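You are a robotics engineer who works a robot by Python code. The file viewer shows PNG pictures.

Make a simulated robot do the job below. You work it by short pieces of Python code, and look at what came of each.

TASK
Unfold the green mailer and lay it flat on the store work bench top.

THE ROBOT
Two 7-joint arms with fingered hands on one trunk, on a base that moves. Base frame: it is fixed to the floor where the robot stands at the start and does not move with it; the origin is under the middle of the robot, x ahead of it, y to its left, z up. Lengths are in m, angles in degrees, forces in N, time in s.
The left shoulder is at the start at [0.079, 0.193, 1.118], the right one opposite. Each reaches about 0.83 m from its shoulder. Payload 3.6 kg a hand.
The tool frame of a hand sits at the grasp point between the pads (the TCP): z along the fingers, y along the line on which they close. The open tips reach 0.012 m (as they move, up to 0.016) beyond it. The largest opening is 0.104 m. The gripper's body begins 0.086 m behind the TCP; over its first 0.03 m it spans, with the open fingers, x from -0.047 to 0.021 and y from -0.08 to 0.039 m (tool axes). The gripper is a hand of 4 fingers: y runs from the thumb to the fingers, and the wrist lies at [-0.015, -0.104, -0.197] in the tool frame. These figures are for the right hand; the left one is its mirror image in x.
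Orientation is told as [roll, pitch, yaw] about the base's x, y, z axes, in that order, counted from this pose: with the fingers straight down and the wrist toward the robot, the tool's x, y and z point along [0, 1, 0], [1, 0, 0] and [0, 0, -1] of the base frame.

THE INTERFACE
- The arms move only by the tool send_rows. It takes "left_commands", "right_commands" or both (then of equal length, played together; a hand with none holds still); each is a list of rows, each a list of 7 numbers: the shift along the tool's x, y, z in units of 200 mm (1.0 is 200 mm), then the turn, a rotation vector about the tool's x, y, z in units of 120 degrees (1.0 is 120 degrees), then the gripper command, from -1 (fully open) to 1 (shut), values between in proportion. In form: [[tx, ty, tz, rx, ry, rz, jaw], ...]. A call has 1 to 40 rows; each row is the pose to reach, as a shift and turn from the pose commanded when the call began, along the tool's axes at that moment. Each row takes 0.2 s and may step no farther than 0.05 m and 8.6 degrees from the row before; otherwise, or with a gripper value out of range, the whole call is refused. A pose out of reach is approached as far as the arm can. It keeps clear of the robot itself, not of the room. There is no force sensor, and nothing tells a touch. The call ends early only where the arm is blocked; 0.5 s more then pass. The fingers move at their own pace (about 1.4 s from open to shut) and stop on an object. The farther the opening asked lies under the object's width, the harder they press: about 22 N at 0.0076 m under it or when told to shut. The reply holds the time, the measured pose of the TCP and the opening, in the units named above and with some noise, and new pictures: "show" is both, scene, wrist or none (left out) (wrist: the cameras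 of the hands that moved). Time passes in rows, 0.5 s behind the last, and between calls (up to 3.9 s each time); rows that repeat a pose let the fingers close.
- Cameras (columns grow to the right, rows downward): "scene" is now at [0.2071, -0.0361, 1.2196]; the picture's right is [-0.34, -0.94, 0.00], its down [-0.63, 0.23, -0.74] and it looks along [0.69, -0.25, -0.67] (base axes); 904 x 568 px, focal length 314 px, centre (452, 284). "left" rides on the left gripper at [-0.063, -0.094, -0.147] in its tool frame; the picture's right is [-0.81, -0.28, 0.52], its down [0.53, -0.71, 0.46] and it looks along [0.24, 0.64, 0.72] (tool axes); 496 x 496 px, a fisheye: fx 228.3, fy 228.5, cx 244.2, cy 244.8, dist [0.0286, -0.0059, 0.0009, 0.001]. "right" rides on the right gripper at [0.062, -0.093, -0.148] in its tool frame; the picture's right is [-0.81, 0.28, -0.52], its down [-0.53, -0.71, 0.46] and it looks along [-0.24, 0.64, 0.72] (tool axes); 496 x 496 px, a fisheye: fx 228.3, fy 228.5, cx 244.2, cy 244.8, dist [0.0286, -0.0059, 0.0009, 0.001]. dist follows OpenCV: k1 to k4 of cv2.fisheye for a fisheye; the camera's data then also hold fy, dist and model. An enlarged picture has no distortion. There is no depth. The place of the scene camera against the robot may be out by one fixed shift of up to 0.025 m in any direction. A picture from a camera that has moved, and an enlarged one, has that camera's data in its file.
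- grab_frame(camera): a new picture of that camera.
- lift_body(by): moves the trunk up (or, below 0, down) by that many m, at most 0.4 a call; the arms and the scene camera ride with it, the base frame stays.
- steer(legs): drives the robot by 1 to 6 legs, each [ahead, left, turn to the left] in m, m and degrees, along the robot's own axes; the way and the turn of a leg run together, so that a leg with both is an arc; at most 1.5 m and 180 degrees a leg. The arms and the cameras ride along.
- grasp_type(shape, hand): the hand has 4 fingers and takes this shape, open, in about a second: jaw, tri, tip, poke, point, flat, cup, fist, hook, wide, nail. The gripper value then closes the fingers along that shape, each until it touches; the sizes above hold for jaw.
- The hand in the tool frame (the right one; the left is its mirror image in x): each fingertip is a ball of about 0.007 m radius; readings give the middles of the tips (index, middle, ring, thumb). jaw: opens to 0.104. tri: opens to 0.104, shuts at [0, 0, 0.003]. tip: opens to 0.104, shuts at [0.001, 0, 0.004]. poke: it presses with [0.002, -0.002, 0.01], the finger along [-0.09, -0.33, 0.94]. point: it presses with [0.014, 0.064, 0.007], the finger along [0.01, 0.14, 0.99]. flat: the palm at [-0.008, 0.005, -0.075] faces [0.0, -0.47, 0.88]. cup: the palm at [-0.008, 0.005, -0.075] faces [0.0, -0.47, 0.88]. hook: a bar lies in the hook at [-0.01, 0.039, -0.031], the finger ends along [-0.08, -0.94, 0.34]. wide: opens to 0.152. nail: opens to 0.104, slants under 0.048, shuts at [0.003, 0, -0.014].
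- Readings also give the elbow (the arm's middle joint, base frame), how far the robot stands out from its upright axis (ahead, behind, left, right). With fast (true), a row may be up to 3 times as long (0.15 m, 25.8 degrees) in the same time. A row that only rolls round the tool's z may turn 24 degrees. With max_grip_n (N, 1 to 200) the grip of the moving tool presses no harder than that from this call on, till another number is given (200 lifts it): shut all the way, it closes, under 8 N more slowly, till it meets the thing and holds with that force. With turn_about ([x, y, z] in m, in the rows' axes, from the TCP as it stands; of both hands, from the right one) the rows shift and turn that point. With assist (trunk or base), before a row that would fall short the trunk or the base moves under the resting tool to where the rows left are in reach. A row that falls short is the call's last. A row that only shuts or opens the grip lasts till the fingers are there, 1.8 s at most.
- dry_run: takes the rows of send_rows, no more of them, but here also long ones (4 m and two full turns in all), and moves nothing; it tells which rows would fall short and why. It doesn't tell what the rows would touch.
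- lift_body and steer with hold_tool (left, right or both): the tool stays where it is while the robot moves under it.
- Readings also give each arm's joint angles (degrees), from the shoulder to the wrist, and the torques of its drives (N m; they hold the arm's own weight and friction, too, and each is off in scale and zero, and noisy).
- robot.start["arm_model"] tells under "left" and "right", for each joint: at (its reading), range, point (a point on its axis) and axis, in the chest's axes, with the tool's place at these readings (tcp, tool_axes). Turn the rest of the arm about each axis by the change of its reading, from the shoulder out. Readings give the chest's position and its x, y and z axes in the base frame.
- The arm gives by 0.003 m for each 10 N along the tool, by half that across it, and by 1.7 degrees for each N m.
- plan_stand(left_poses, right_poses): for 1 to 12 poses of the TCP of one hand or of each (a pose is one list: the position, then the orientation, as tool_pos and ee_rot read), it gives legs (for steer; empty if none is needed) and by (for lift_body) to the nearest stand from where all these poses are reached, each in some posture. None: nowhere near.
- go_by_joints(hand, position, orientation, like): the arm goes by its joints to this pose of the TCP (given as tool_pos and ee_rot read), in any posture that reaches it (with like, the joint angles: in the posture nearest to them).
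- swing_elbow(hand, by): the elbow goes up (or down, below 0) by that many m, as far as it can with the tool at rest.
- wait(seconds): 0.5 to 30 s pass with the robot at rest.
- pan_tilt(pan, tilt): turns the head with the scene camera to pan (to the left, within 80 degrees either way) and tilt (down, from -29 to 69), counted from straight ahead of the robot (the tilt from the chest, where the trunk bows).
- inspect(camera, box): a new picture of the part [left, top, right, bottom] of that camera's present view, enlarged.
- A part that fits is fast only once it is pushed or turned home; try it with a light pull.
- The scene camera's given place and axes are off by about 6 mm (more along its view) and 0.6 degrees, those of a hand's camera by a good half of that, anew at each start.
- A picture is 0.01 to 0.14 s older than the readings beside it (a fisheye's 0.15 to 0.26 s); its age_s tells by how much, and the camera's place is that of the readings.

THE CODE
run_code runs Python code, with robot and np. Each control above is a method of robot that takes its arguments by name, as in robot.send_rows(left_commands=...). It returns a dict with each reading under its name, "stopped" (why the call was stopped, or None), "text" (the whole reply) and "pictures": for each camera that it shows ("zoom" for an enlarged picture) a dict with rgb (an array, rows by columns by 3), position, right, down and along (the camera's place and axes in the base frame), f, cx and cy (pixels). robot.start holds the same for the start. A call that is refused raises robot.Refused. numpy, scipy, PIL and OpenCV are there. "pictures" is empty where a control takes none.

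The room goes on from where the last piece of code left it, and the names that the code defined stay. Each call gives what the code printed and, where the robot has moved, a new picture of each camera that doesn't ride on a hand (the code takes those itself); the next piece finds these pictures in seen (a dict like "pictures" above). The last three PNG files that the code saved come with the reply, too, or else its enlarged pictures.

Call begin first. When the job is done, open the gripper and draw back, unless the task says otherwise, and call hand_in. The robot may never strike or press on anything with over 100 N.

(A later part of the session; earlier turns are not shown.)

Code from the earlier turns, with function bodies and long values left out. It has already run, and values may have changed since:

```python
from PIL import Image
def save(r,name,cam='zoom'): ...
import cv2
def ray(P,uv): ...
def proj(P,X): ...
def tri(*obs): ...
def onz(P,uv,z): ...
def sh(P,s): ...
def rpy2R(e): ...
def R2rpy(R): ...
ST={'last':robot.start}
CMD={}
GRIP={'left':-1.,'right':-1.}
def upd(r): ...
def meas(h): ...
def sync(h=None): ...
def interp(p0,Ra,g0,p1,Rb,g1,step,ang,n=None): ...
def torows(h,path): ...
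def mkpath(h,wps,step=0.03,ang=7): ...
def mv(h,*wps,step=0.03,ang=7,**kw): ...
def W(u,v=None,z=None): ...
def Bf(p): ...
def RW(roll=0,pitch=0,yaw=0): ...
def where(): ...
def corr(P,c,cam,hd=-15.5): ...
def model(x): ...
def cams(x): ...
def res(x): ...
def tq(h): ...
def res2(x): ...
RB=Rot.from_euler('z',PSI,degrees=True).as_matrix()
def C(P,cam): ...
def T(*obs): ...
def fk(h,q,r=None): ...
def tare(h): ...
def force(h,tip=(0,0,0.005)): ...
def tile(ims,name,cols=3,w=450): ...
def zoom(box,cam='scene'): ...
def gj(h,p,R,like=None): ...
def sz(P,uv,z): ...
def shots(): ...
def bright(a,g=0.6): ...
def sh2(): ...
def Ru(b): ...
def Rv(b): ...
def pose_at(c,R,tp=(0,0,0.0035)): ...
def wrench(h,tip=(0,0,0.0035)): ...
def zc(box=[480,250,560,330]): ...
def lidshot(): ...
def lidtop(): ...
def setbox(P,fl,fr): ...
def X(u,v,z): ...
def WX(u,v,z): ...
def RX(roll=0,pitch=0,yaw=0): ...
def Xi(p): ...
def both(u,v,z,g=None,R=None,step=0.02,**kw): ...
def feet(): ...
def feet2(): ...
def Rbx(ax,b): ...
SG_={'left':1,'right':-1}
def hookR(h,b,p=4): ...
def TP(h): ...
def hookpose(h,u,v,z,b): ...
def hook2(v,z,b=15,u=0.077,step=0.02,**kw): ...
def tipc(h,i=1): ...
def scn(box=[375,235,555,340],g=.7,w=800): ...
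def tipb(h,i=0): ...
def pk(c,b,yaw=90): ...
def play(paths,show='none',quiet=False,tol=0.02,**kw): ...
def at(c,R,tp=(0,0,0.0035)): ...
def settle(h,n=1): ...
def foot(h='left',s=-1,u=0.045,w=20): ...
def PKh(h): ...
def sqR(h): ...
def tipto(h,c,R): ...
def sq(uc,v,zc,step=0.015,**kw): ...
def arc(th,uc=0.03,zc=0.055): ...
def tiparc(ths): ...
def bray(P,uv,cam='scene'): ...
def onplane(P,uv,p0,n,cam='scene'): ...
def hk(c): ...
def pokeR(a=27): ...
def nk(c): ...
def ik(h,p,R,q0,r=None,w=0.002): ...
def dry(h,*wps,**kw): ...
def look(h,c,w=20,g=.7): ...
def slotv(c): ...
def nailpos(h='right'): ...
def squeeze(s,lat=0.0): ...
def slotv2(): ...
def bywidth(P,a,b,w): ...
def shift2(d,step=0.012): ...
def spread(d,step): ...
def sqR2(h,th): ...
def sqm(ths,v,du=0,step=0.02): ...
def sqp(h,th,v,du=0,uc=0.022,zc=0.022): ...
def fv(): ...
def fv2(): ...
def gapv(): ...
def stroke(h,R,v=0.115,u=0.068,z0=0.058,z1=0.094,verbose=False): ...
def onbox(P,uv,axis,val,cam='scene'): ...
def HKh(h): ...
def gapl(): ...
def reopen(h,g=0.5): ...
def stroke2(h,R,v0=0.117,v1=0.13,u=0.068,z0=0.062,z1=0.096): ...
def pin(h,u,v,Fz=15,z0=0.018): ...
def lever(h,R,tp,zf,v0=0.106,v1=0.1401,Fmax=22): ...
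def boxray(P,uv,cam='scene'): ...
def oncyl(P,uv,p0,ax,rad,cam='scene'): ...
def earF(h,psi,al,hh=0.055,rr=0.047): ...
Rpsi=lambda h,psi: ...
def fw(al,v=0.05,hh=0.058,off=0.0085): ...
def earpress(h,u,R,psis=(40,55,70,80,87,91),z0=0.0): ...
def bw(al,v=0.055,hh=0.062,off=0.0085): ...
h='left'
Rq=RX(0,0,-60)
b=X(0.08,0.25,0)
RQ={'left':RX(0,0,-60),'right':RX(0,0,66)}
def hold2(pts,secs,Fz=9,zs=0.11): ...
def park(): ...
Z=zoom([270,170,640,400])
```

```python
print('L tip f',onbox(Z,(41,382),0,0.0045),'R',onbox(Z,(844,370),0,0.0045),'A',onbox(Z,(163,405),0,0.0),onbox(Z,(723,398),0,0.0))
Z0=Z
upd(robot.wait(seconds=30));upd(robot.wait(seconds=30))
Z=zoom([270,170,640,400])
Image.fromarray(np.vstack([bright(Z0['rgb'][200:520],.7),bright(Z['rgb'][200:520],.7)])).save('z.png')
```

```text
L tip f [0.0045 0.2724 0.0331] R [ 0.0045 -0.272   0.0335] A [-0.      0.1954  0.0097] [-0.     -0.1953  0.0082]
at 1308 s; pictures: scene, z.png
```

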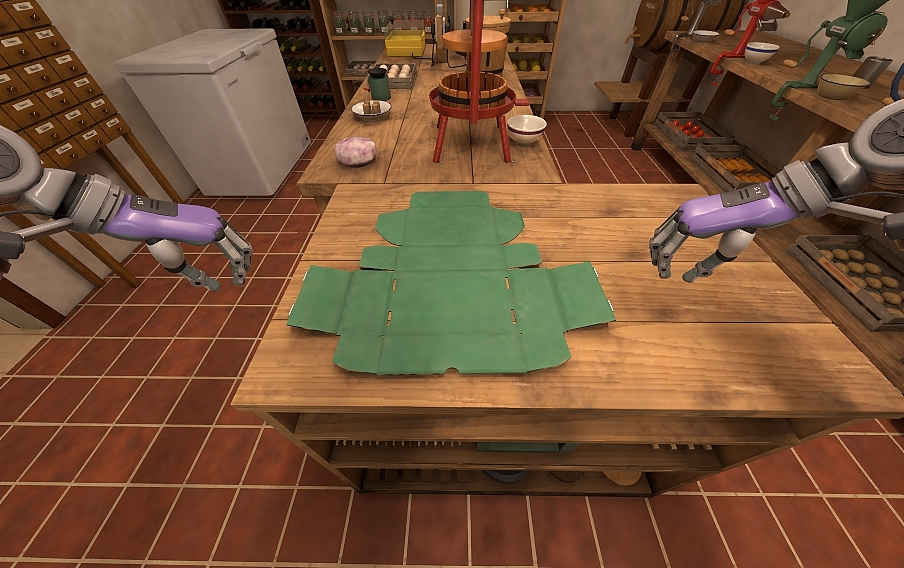

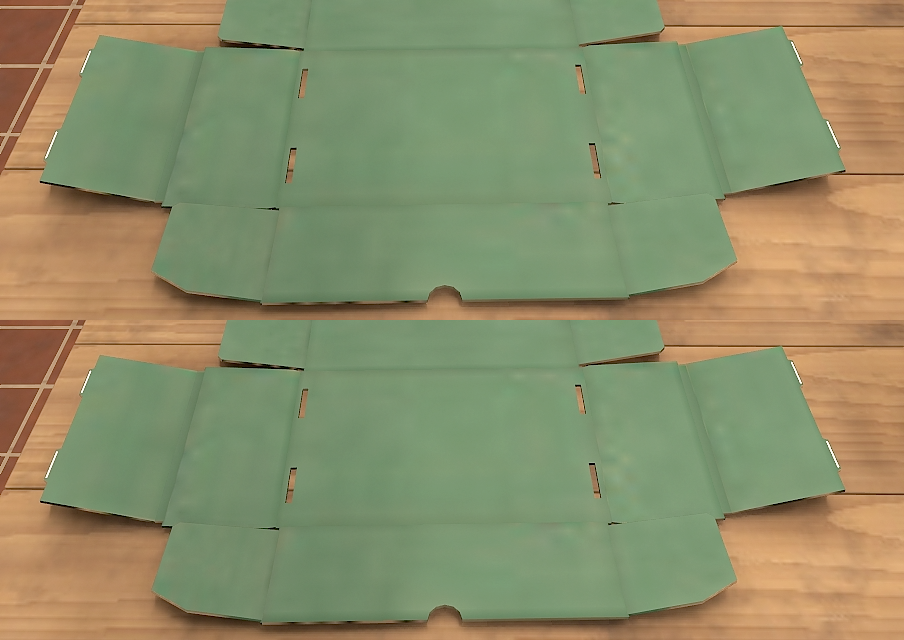

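```python
hold2({'left':(-0.04,0.158),'right':(-0.04,-0.158)},90,zs=0.08)
RQ={'left':RX(0,0,-60),'right':RX(0,0,63)}
d=dry('right',(WX(0.192,-0.155,0.07),RQ['right']),(WX(0.192,-0.155,0.005),RQ['right']))
if 'every row' in d['text']:
    hold2({'left':(0.192,0.155),'right':(0.192,-0.155)},90,zs=0.07)
RQ={'left':RX(0,0,-60),'right':RX(0,0,66)}
park()
Z=zoom([270,170,640,400]);Image.fromarray(bright(Z['rgb'],.7)).save('z.png')
```

```text
pin left 0.012 [-0.0227  0.1314  0.0149] [  1.7  -1.1 -10.6]
pin right 0.009 [-0.0157 -0.1867  0.015 ] [ 1.   1.1 -9.6]
right hand would fall short: row 6 (row 6: the arm is stretched; short by 0.019 m and 0.0 degrees; the last pose is in reach with the trunk moved by -0.05 m; with assist the robot looks for a place from which the rows are in reach)
right fingertips at the last pose, as now bent (base frame): [[0.687, -0.417, 0.821], [0.699, -0.429, 0.821], [0.712, -0.439, 0.825], [0.671, -0.443, 0.822]]
at 1410 s; pictures: scene, z.png
```

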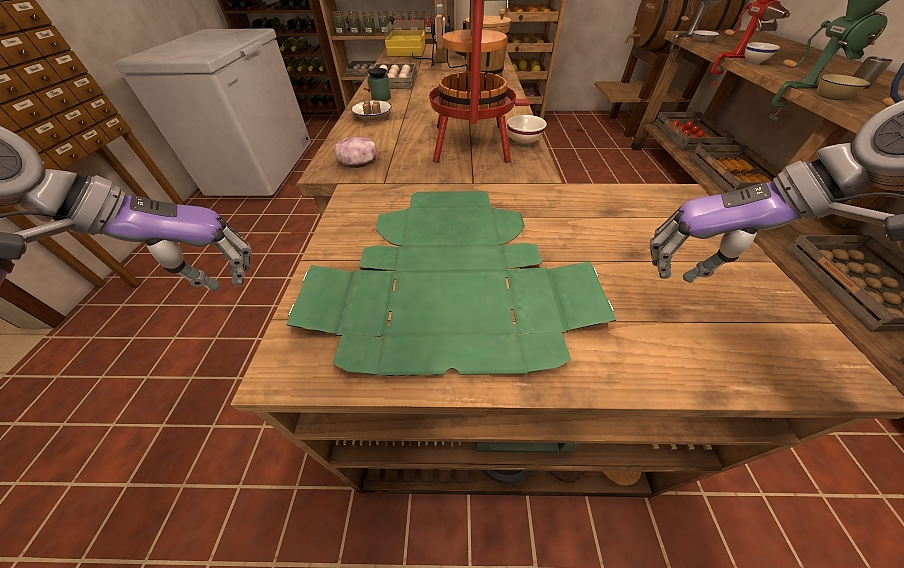

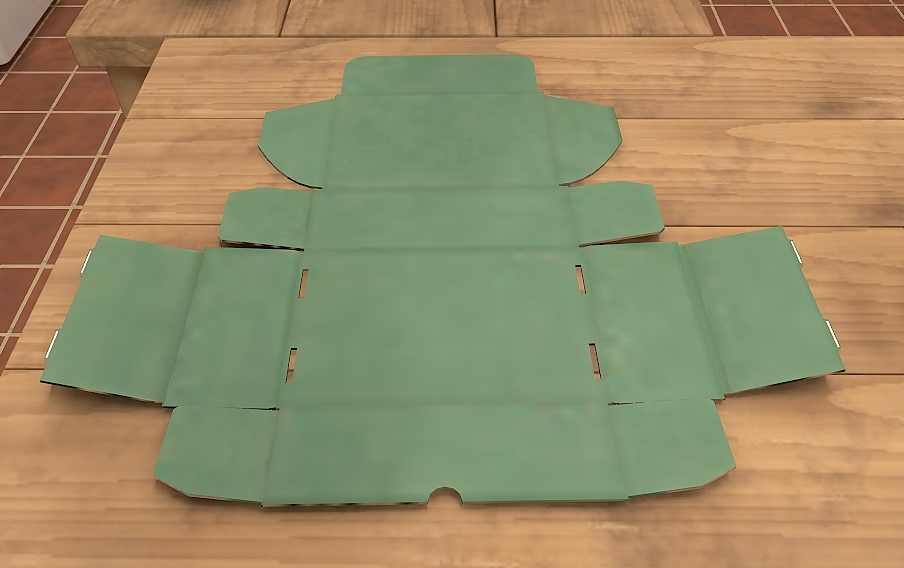

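```python
def grab2(pts,Fz=11,zs=0.07):
    play({h:mkpath(h,[(WX(pts[h][0],pts[h][1],zs),RQ[h],0.7)]) for h in pts},quiet=True)
    for h in pts: settle(h)
    play({h:mkpath(h,[(WX(pts[h][0],pts[h][1],0.024),)],0.012) for h in pts},quiet=True)
    for h in pts:
        b=X(pts[h][0],pts[h][1],0);pin(h,b[0],b[1],Fz)
def up(hs,z=0.09):
    play({h:mkpath(h,[(W(*Bf(CMD[h][0])[:2],z),)],0.012) for h in hs},quiet=True,tol=0.04)
print(dry('right',(WX(0.12,-0.07,0.07),RQ['right']),(WX(0.12,-0.07,0.005),RQ['right']),(WX(0.12,0.17,0.005),RQ['right']))['text'][:0])
print(dry('left',(WX(0.12,0.07,0.07),RQ['left']),(WX(0.12,0.07,0.005),RQ['left']),(WX(0.12,0.31,0.005),RQ['left']),(WX(0.08,0.47,-0.02),RQ['left']))['text'][:0])
grab2({'left':(0.12,0.07),'right':(0.12,-0.07)})
play({h:mkpath(h,[(CMD[h][0]+RB@np.array([0,0.16,0]),)],0.008) for h in SG_},quiet=True,tol=0.035)
up(['left'],0.09)
mv('left',(W(0.10,0.40,0.11),),quiet=True)
Z=zoom([200,170,570,400]);Image.fromarray(bright(Z['rgb'],.7)).save('z.png')
```

```text
every row is in reach
right fingertips at the last pose, as now bent (base frame): [[0.703, -0.085, 0.821], [0.716, -0.095, 0.821], [0.729, -0.105, 0.825], [0.688, -0.112, 0.822]]

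left hand would fall short: row 14 (row 14: the arm is stretched; short by 0.037 m and 0.0 degrees; the last pose is in reach with the trunk moved by -0.05 m; with assist the robot looks for a place from which the rows are in reach)
left fingertips at the last pose, as now bent (base frame): [[0.737, 0.186, 0.794], [0.753, 0.191, 0.794], [0.769, 0.195, 0.797], [0.735, 0.218, 0.795]]

pin left 0.009 [0.1377 0.0477 0.0158] [  2.1  -1.6 -12.5]
pin right 0.003 [ 0.1412 -0.0942  0.0153] [  2.1   2.  -15.3]
at 1429 s; pictures: scene, z.png
```

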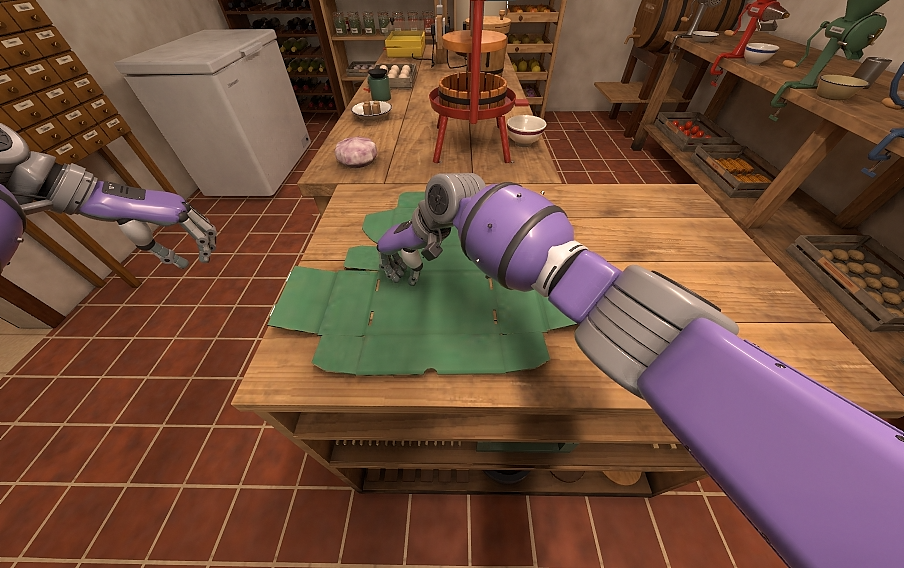

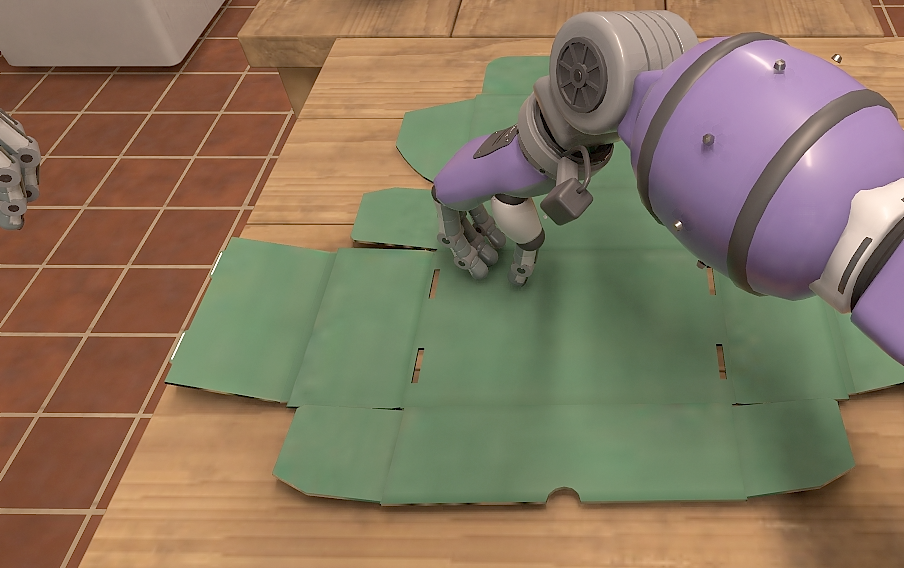

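```python
def refit(Z,fl,fr,bl=None,br=None):
    setbox(Z,fl,fr)
setbox(Z,(402,409),(733,404))
up(['right'],0.10)
mv('right',(W(0.06,-0.18,0.11),),quiet=True)
for h in SG_:
    r=upd(robot.grasp_type(shape='flat',hand=h));GRIP[h]=-1
upd(robot.wait(seconds=0.5))
for h in SG_: print(h,ST['last'][h+'_fingertips'])
print(ST['last']['right_joint angles'],ST['last']['left_joint angles'])
```

```text
[0.0196 0.0058 0.    ] 1.4439361565409081 0.2341504312207934
left [[-0.0113, 0.0963, -0.0245], [0.0106, 0.1051, -0.0185], [0.0323, 0.0974, -0.0239], [-0.0403, 0.0573, -0.0479]]
right [[0.0107, 0.0956, -0.0235], [-0.0119, 0.1063, -0.0198], [-0.0323, 0.0983, -0.0241], [0.0405, 0.0574, -0.0468]]
[79.4, 47.9, -46.9, 96.5, -94.9, 72.7, 149.6] [84.8, 48.4, -28.3, 48.1, 85.7, -89.4, -71.9]
at 1436 s; pictures: scene
```

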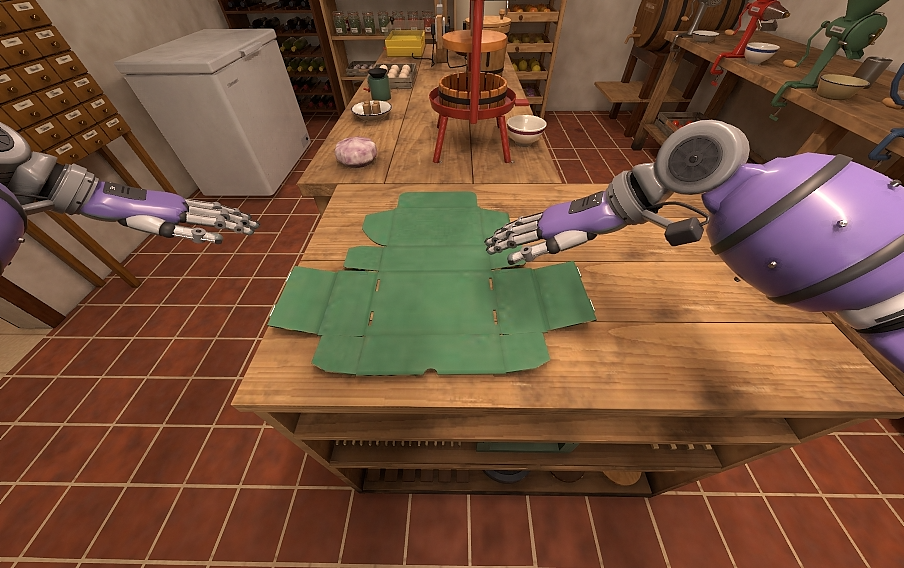

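```python
FT={'left':np.array([0.0106,0.1051,-0.0185]),'right':np.array([-0.0119,0.1063,-0.0198])}
def fpose(h,b,R=None):
    R=RQ[h] if R is None else R
    return (W(b)-R@FT[h],R)
def ftip(h): return Bf(CMD[h][0]+CMD[h][1]@FT[h])
def fpin(h,Fz=6):
    b=ftip(h);mv(h,fpose(h,(b[0],b[1],0.016),CMD[h][1]),quiet=True,step=0.012);tare(h)
    for z in np.arange(0.011,-0.006,-0.002):
        mv(h,fpose(h,(b[0],b[1],z),CMD[h][1]),quiet=True,tol=0.035);F=force(h,FT[h])
        if F[2]<-Fz: break
    print('fpin',h,round(z,3),tipb(h,1),F)
def fgrab(pts,Fz=6,zs=0.07):
    play({h:mkpath(h,[fpose(h,X(*pts[h],zs))]) for h in pts},quiet=True)
    for h in pts: settle(h)
    play({h:mkpath(h,[fpose(h,X(*pts[h],0.024))],0.012) for h in pts},quiet=True)
    for h in pts: fpin(h,Fz)
def fup(hs,z=0.07):
    play({h:mkpath(h,[fpose(h,(*ftip(h)[:2],z),CMD[h][1])],0.012) for h in hs},quiet=True,tol=0.04)
def drag(d,hs=('left','right'),step=0.008):
    play({h:mkpath(h,[(CMD[h][0]+RB@np.array([d[0],d[1],0]),)],step) for h in hs},quiet=True,tol=0.035)
    print([(h,force(h,FT[h])) for h in hs])
fgrab({'left':(0.13,0.05),'right':(0.13,-0.05)})
drag((0,0.04))
Z=zoom([200,170,570,400]);Image.fromarray(bright(Z['rgb'],.7)).save('z.png')
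```

```text
fpin left -0.001 [0.1495 0.0569 0.0072] [ 1.1 -1.  -6.7]
fpin right -0.001 [ 0.148  -0.0383  0.0066] [ 0.3 -0.3 -6.3]
[('left', array([-0.2,  4.4, -6.5])), ('right', array([-0.2,  2.8, -8.4]))]
at 1453 s; pictures: scene, z.png
```

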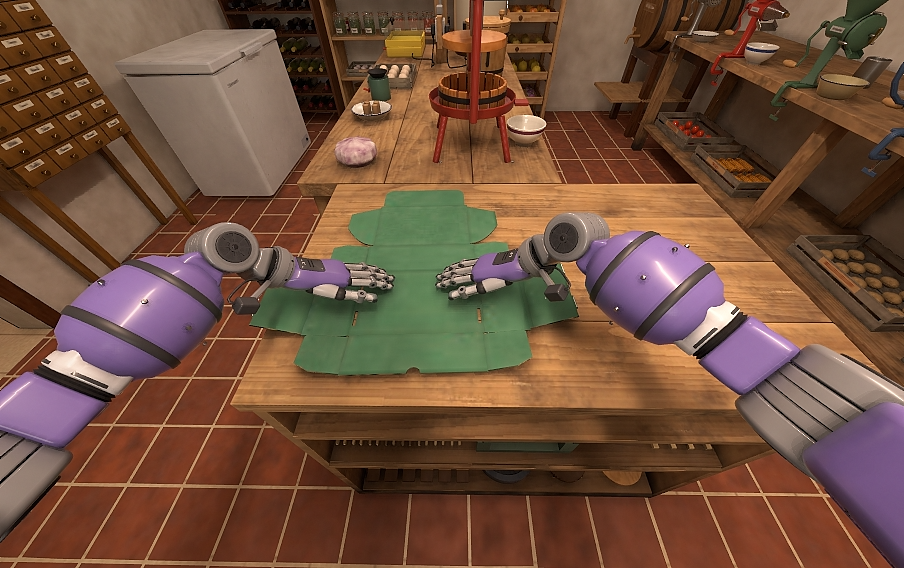

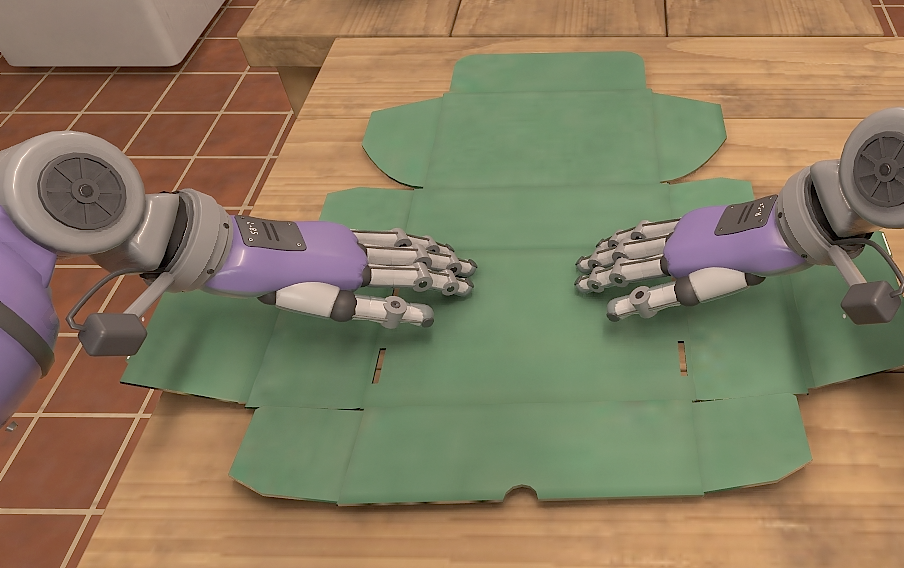

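```python
drag((0,0.10))
fup(['left'],0.08)
RQ['left']=RX(0,0,-55)
mv('left',fpose('left',(0.09,0.37,0.09)),quiet=True)
Z=zoom([160,170,530,400]);Image.fromarray(bright(Z['rgb'],.7)).save('z.png')
```

```text
[('left', array([-2.4,  5.6, -6.5])), ('right', array([ 1.3,  4.8, -8.9]))]
at 1460 s; pictures: scene, z.png
```

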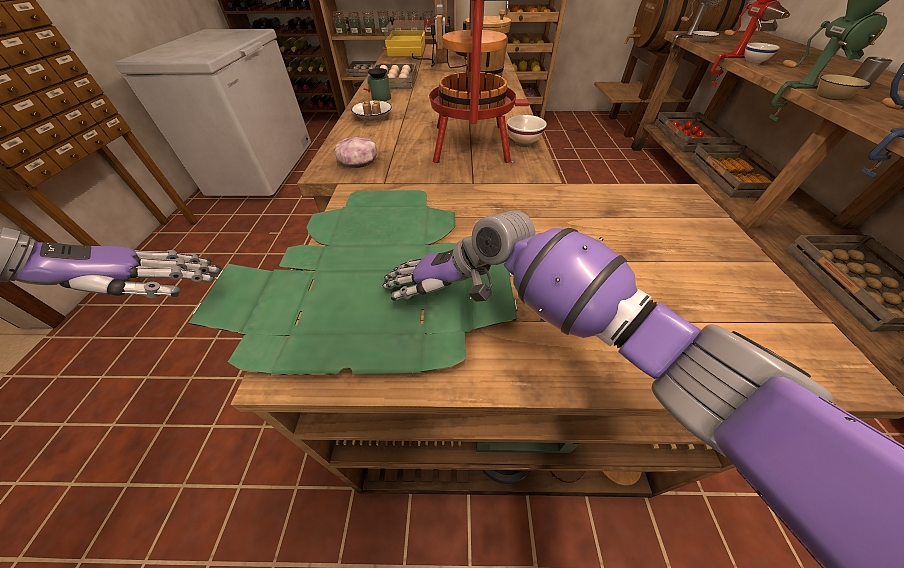

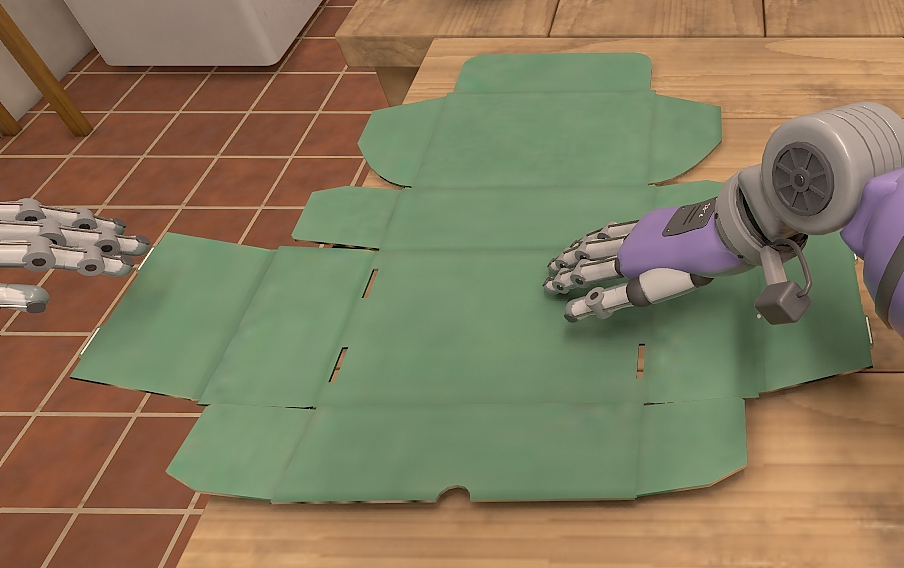

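```python
setbox(Z,(315,407),(644,404))
def overbend(h,u,v0,rad,deg,hold=1,up=0.075,start=-25):
    s=SG_[h];R=RQ[h]
    def pt(a):
        a=np.radians(a);return X(u,s*(v0+rad*np.cos(a)+0.007*np.sin(a)),0.002-rad*np.sin(a)+0.007*np.cos(a))
    mv(h,fpose(h,pt(start)+[0,0,0.03],R),quiet=True);settle(h)
    mv(h,fpose(h,pt(start),R),quiet=True,step=0.012);tare(h)
    mv(h,*[fpose(h,pt(a),R) for a in np.linspace(start,deg,8)[1:]],quiet=True,step=0.006)
    upd(robot.wait(seconds=hold));print(deg,tipc(h,1).round(4),force(h,FT[h]))
    im=look('scene',X(u,s*(v0+0.02),0.0),60,.7)
    mv(h,fpose(h,pt(0)+[0,0,up],R),quiet=True,step=0.008)
    return im
im=overbend('left',0.07,0.201,0.058,22)
Z=zoom([160,170,530,400]);Image.fromarray(bright(Z['rgb'],.7)).save('z.png');Image.fromarray(im).save('t.png')
```

```text
[0.0199 0.138  0.    ] 1.0460173687353014 0.2334998347279285
22 [ 0.0739  0.2602 -0.0145] [ 0.3 -1.2 -1.8]
at 1469 s; pictures: scene, z.png, t.png
```

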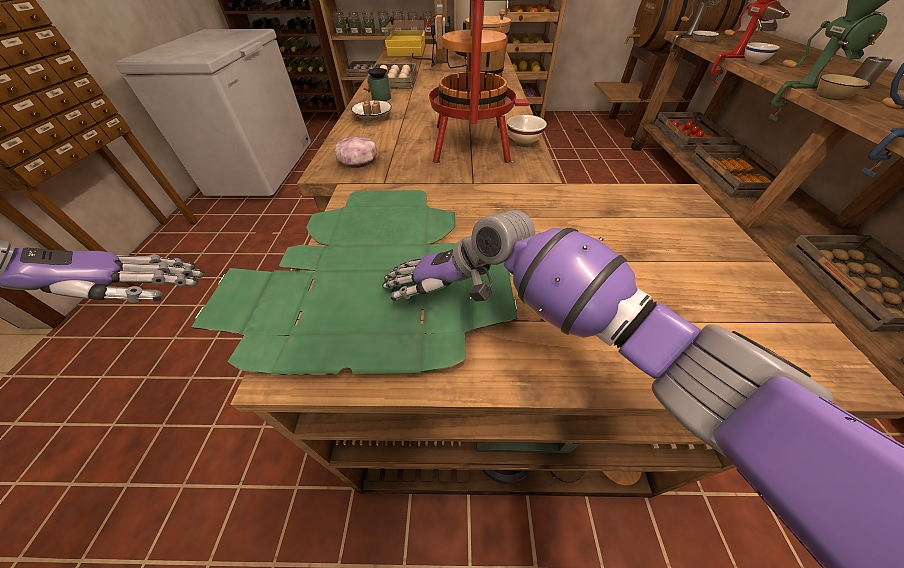

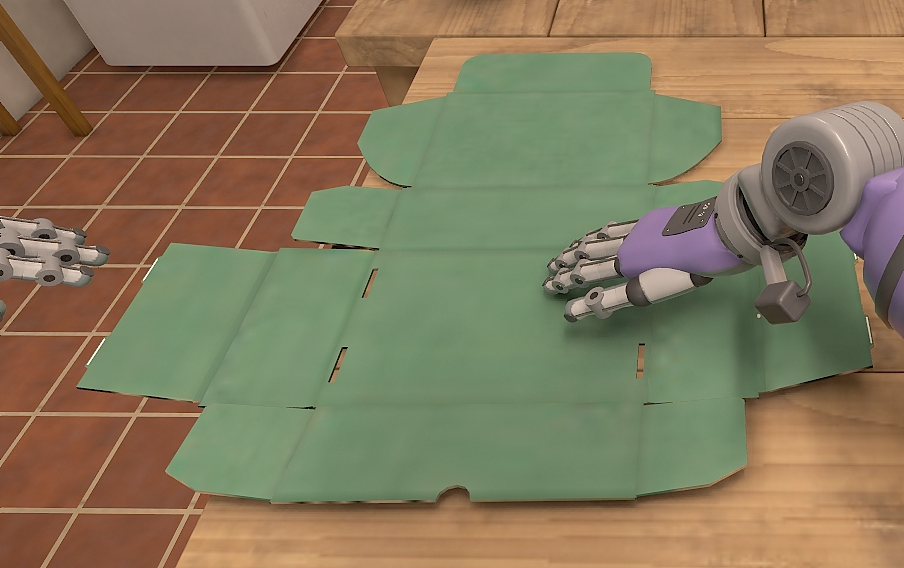

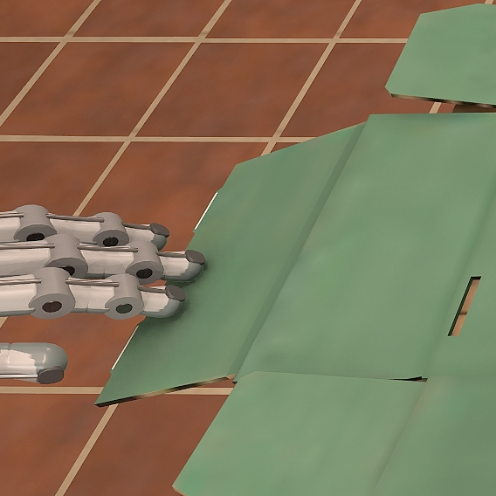

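```python
print('L tip f',onbox(Z,(78,388),0,0.0045),'A',onbox(Z,(198,405),0,0.0),'tip b',onbox(Z,(170,243),0,0.1515))
im=overbend('left',0.07,0.201,0.058,23,hold=30)
Z=zoom([160,170,530,400]);Image.fromarray(bright(Z['rgb'],.7)).save('z.png')
```

```text
L tip f [0.0045 0.2752 0.0205] A [0.     0.1978 0.0047] tip b [0.1515 0.2827 0.0157]
23 [ 0.0701  0.2531 -0.014 ] [ 0.1 -1.5 -2. ]
at 1508 s; pictures: scene, z.png
```

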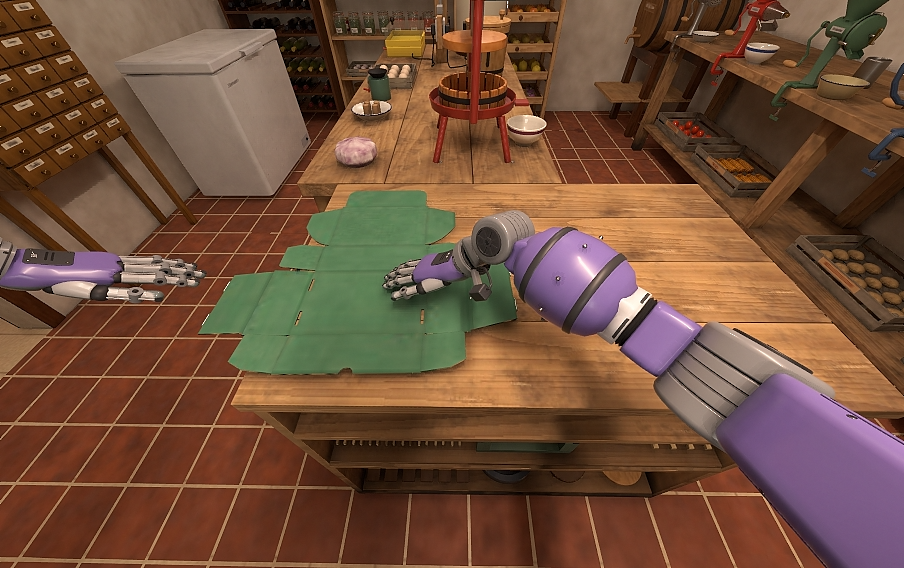

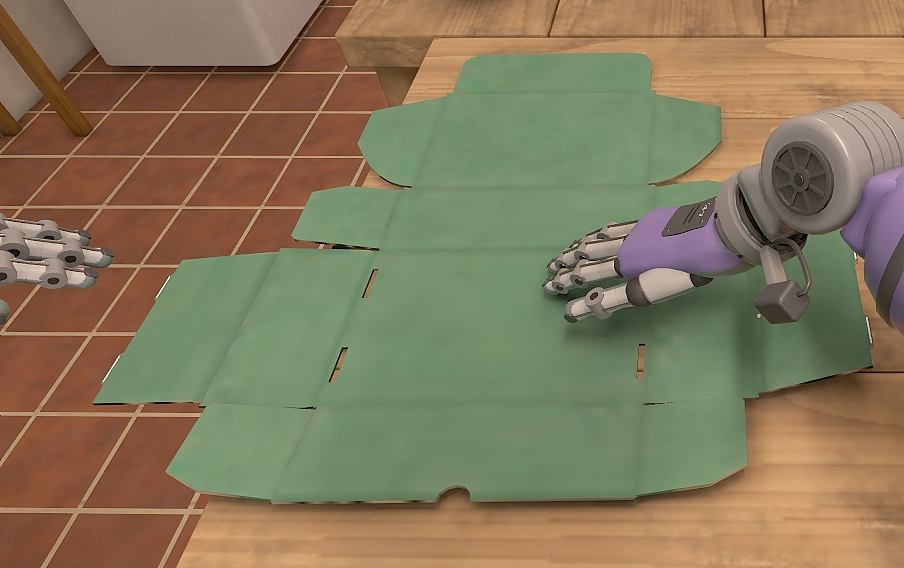

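```python
print('L tip f',onbox(Z,(94,403),0,0.0045),'tip b',onbox(Z,(182,260),0,0.1515))
RQ['left']=RX(0,0,-60)
fgrab({'left':(0.13,0.05)})
drag((0,0.065))
fup(['left'],0.08)
RQ['left']=RX(0,0,-55)
mv('left',fpose('left',(0.07,0.42,0.09)),quiet=True)
Z=zoom([130,170,500,400]);Image.fromarray(bright(Z['rgb'],.7)).save('z.png')
```

```text
L tip f [0.0045 0.2758 0.0018] tip b [ 0.1515  0.2837 -0.0044]
fpin left -0.001 [0.1493 0.189  0.008 ] [ 0.7 -0.6 -6.5]
[('left', array([-1.2,  3.5, -7.4])), ('right', array([ 1. ,  5.3, -9.5]))]
at 1525 s; pictures: scene, z.png
```

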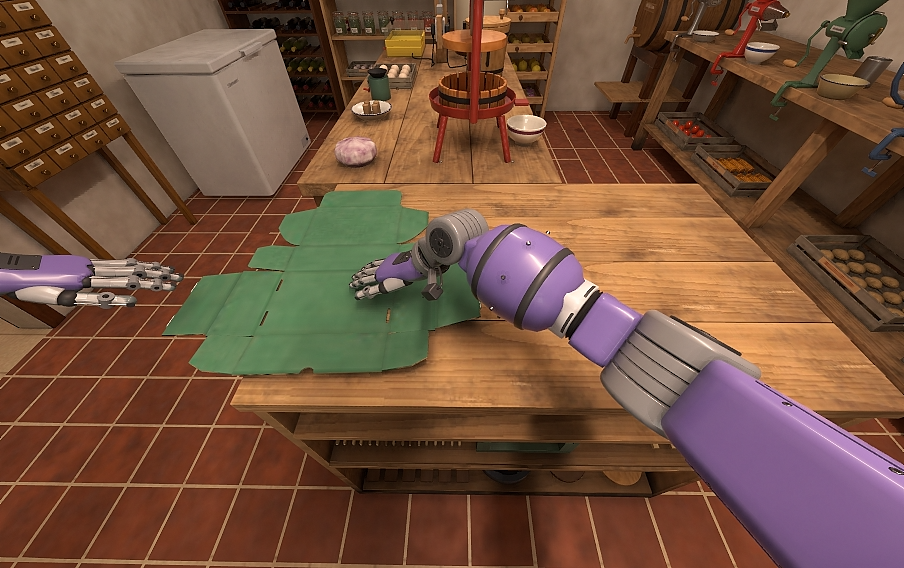

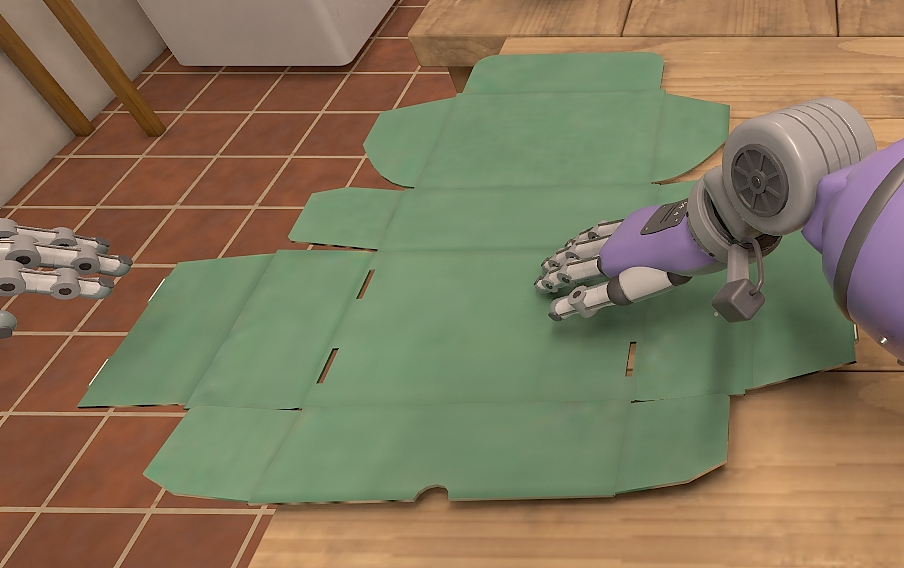

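```python
setbox(Z,(301,408),(632,401))
a=overbend('left',-0.036,0.115,0.052,9,hold=25,up=0.06)
b=overbend('left',0.195,0.115,0.052,9,hold=25,up=0.06)
mv('left',fpose('left',(0.07,0.42,0.09)),quiet=True)
Z=zoom([130,170,500,400]);Image.fromarray(bright(Z['rgb'],.7)).save('z.png');tile([a,b],'t.png',2)
```

```text
[0.02   0.1987 0.    ] 1.845333098912014 0.23414992293378248
9 [-0.036   0.1678  0.0022] [-0.2  0.  -0.1]
EXTRA {'left hand out of reach, approached as far as the arm can': 'row 7 (row 7: the arm is stretched; short by 0.011 m and 0.0 degrees)'}
['left hand out of reach, approached as far as the arm can: row 7 (row 7: the arm is stretched; short by 0.011 m and 0.0 degrees)']
STOP None {'left': (array([0.0999, 0.4419, 0.0422]), array([0.1393, 0.4428, 0.0418]))}
Traceback (most recent call last):
  File "code154", line 3, in <module>
    b=overbend('left',0.195,0.115,0.052,9,hold=25,up=0.06)
  File "code151", line 6, in overbend
    mv(h,fpose(h,pt(start)+[0,0,0.03],R),quiet=True);settle(h)
    ~~^^^^^^^^^^^^^^^^^^^^^^^^^^^^^^^^^^^^^^^^^^^^^^
  File "code5", line 48, in mv
    return play({h:mkpath(h,wps,step,ang)},**kw)
  File "code49", line 25, in play
    raise RuntimeError('move fell short')
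RuntimeError: move fell short
at 1558 s; pictures: scene, 1976_zoom.png
```

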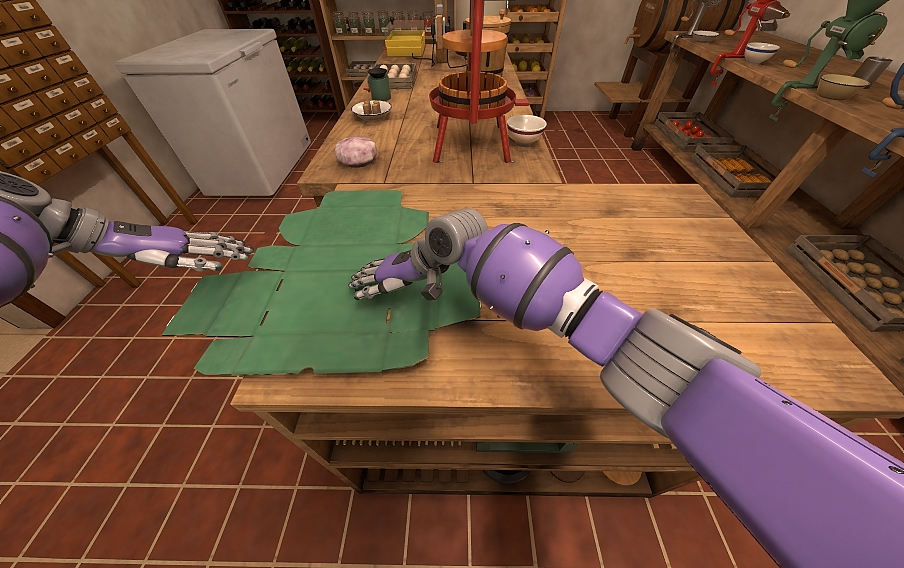

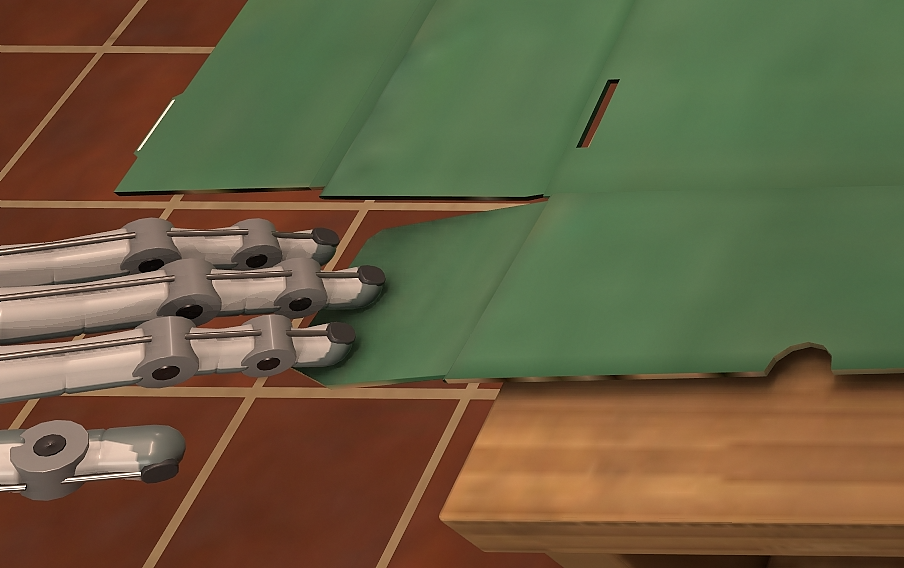

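```python
h='left';sync(h);RQ['left']=RX(0,0,-22)
mv(h,fpose(h,X(0.14,0.17,0.085)),quiet=True);print(settle(h))
d=dry(h,fpose(h,X(0.195,0.165,0.06)),fpose(h,X(0.195,0.168,-0.002)))
if 'every row' in d['text']:
    b=overbend('left',0.197,0.115,0.05,9,hold=25,up=0.06)
    mv('left',fpose('left',(0.07,0.40,0.10),RX(0,0,-45)),quiet=True)
    Z=zoom([130,170,500,400]);Image.fromarray(bright(Z['rgb'],.7)).save('z.png');Image.fromarray(b).save('t.png')
```

```text
[0.0008 0.0008 0.0011]
every row is in reach
left fingertips at the last pose, as now bent (base frame): [[0.813, 0.086, 0.824], [0.835, 0.098, 0.819], [0.841, 0.12, 0.824], [0.764, 0.087, 0.847]]
9 [0.198  0.1673 0.0003] [ 0.2 -0.7 -0.5]
at 1594 s; pictures: scene, z.png, t.png
```

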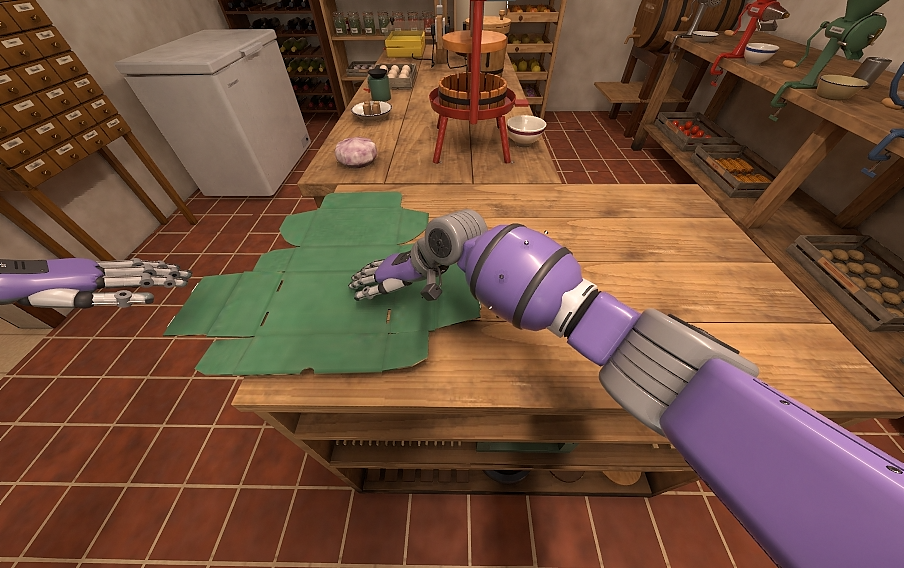

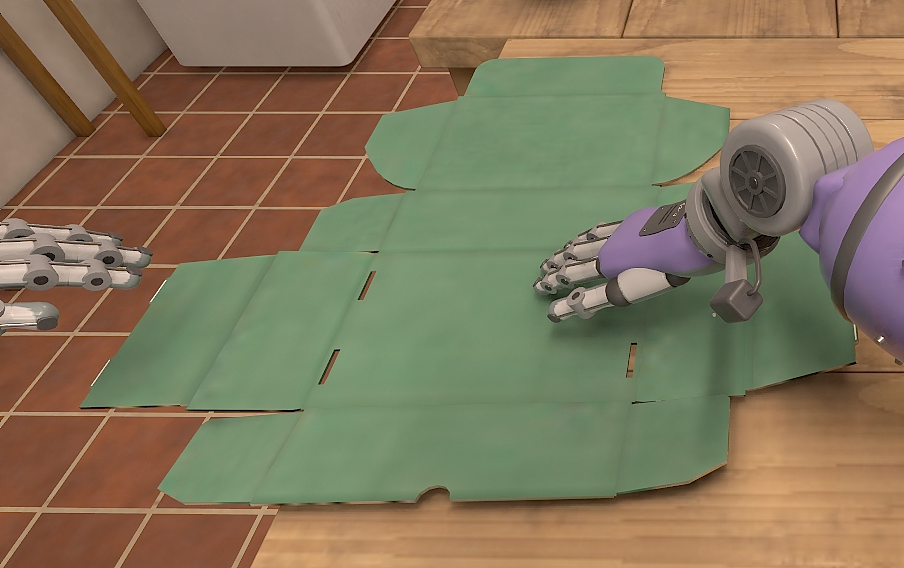

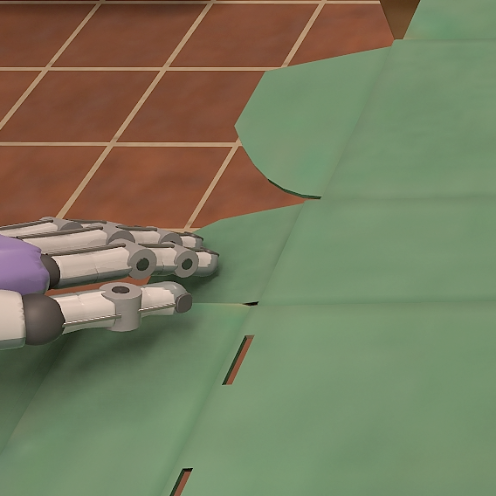

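```python
RQ['left']=RX(0,0,-58)
fgrab({'left':(0.13,0.05)})
d=dry('right',(CMD['right'][0]+RB@np.array([-0.01,-0.38,0]),))
d2=dry('left',(CMD['left'][0]+RB@np.array([-0.01,-0.38,0]),))
drag((-0.005,-0.25),step=0.01)
r=upd(robot.pan_tilt(pan=-60,tilt=45));save(r,'r.png','scene')
r=upd(robot.pan_tilt(pan=0,tilt=48))
print(r['text'][:1500])
```

```text
fpin left -0.005 [0.1494 0.2527 0.0075] [ 2.1 -1.2 -7.7]
every row is in reach
right fingertips at the last pose, as now bent (base frame): [[0.574, -0.439, 0.823], [0.598, -0.445, 0.818], [0.609, -0.465, 0.823], [0.527, -0.451, 0.846]]
left hand would fall short: row 7 (row 7: the arm would meet the other arm; short by 0.027 m and 0.0 degrees; the last pose is in reach with the trunk moved by 0.05 m; with assist the robot looks for a place from which the rows are in reach)
left fingertips at the last pose, as now bent (base frame): [[0.599, -0.357, 0.824], [0.624, -0.362, 0.821], [0.642, -0.346, 0.824], [0.56, -0.327, 0.847]]
[('left', array([  5.5,  -9.5, -12.5])), ('right', array([-1. , -4.5, -6.8]))]
t: 1613.2
left_tool_pos: [0.6248, -0.1397, 0.8044]
left_ee_rot: [0.3, -2.0, -72.2]
left_finger_gap: 0.096
left_shape: flat
left_fingertips: [[-0.0119, 0.0956, -0.024], [0.0115, 0.1066, -0.0197], [0.0323, 0.0971, -0.0247], [-0.0403, 0.0573, -0.0479]]
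left_joint angles: [63.2, 32.0, -41.0, 87.8, 62.4, -62.6, -26.9]
left_joint torques: [9.11, 1.41, 0.66, 3.61, 0.08, -0.86, -0.08]
left_elbow: [0.3964, 0.1735, 0.9755]
right_tool_pos: [0.5663, -0.3944, 0.8044]
right_ee_rot: [-0.1, -2.1, 51.2]
right_finger_gap: 0.0
right_shape: flat
right_fingertips: [[0.0107, 0.0956, -0.0235], [-0.011, 0.1059, -0.0205], [-0.032, 0.0984, -0.0243], [0.0405, 0.0574, -0.0468]]
right_joint angles: [71.7, 38.7, -49.6, 76.9, -96.4, 61.1, 131.6]
right_joint torques: [8.82, 5.05, 1.59, 0.2, -1.03, 0.93, 0.01]
right_elbow: [0.2189, -0.517, 1.0138]
trunk travel left (down, up): [-0.417, 0.119]
robot x, y, heading: [0.0676, -0.0939, -15.6]
stands out: [0.641, 0.26, 0.421, 0.447]
chest position: [0.1148, -0.1025, 1.1936]
chest axes: [[0.8604, -0.2395, -0.4499], [0.268, 0.9634, -0.0004], [0.4335, -0.1203, 0.8931]]
head pan, tilt: [0.1, 48.0]
at 1613 s; pictures: scene, r.png
```

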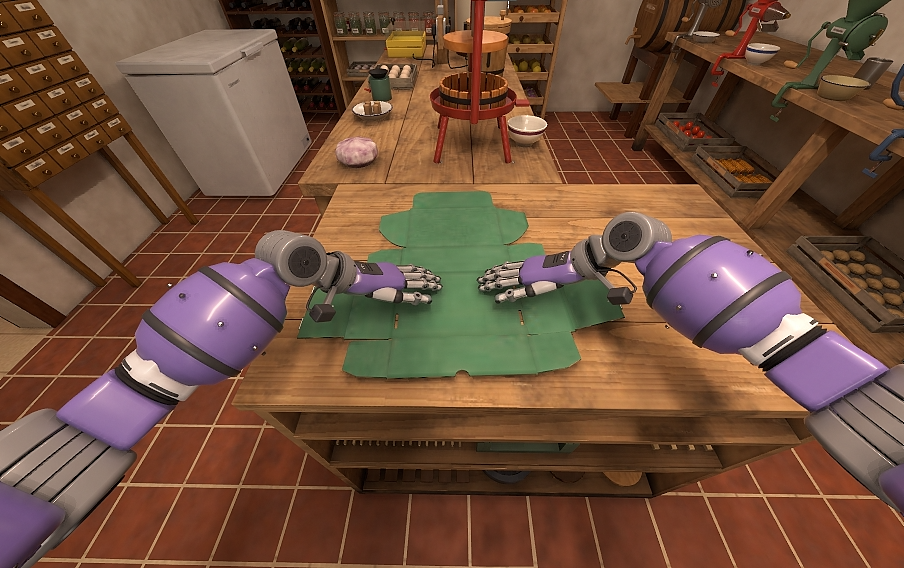

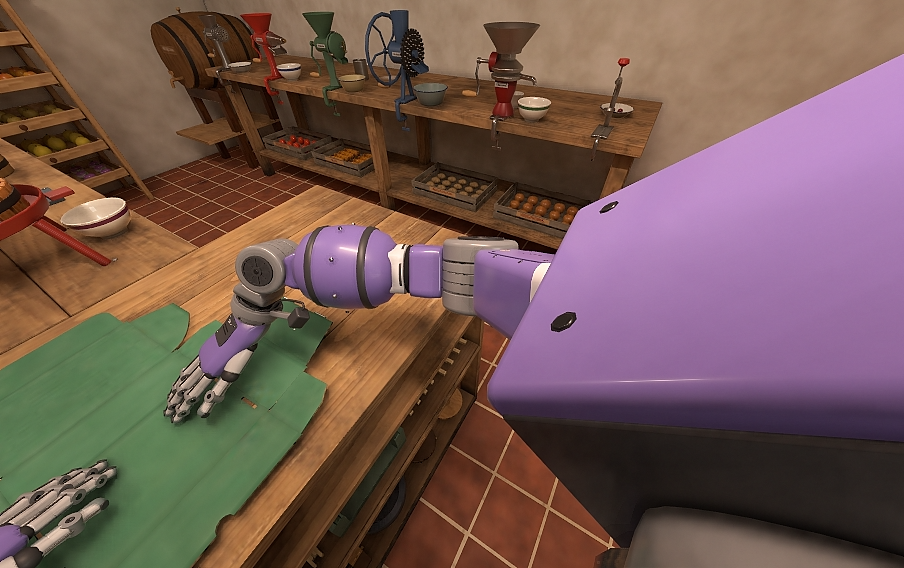

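```python
fup(['left','right'],0.09)
r=upd(robot.pan_tilt(pan=-75,tilt=20));Ps=r['pictures']['scene'];save(r,'r.png','scene')
r=upd(robot.pan_tilt(pan=0,tilt=48))
PL=robot.grab_frame(camera='left')['pictures']['left'];Image.fromarray(cv2.resize(bright(PL['rgb'],.7),(900,900))).save('l.png')
```

```text
at 1619 s; pictures: scene, r.png, l.png
```

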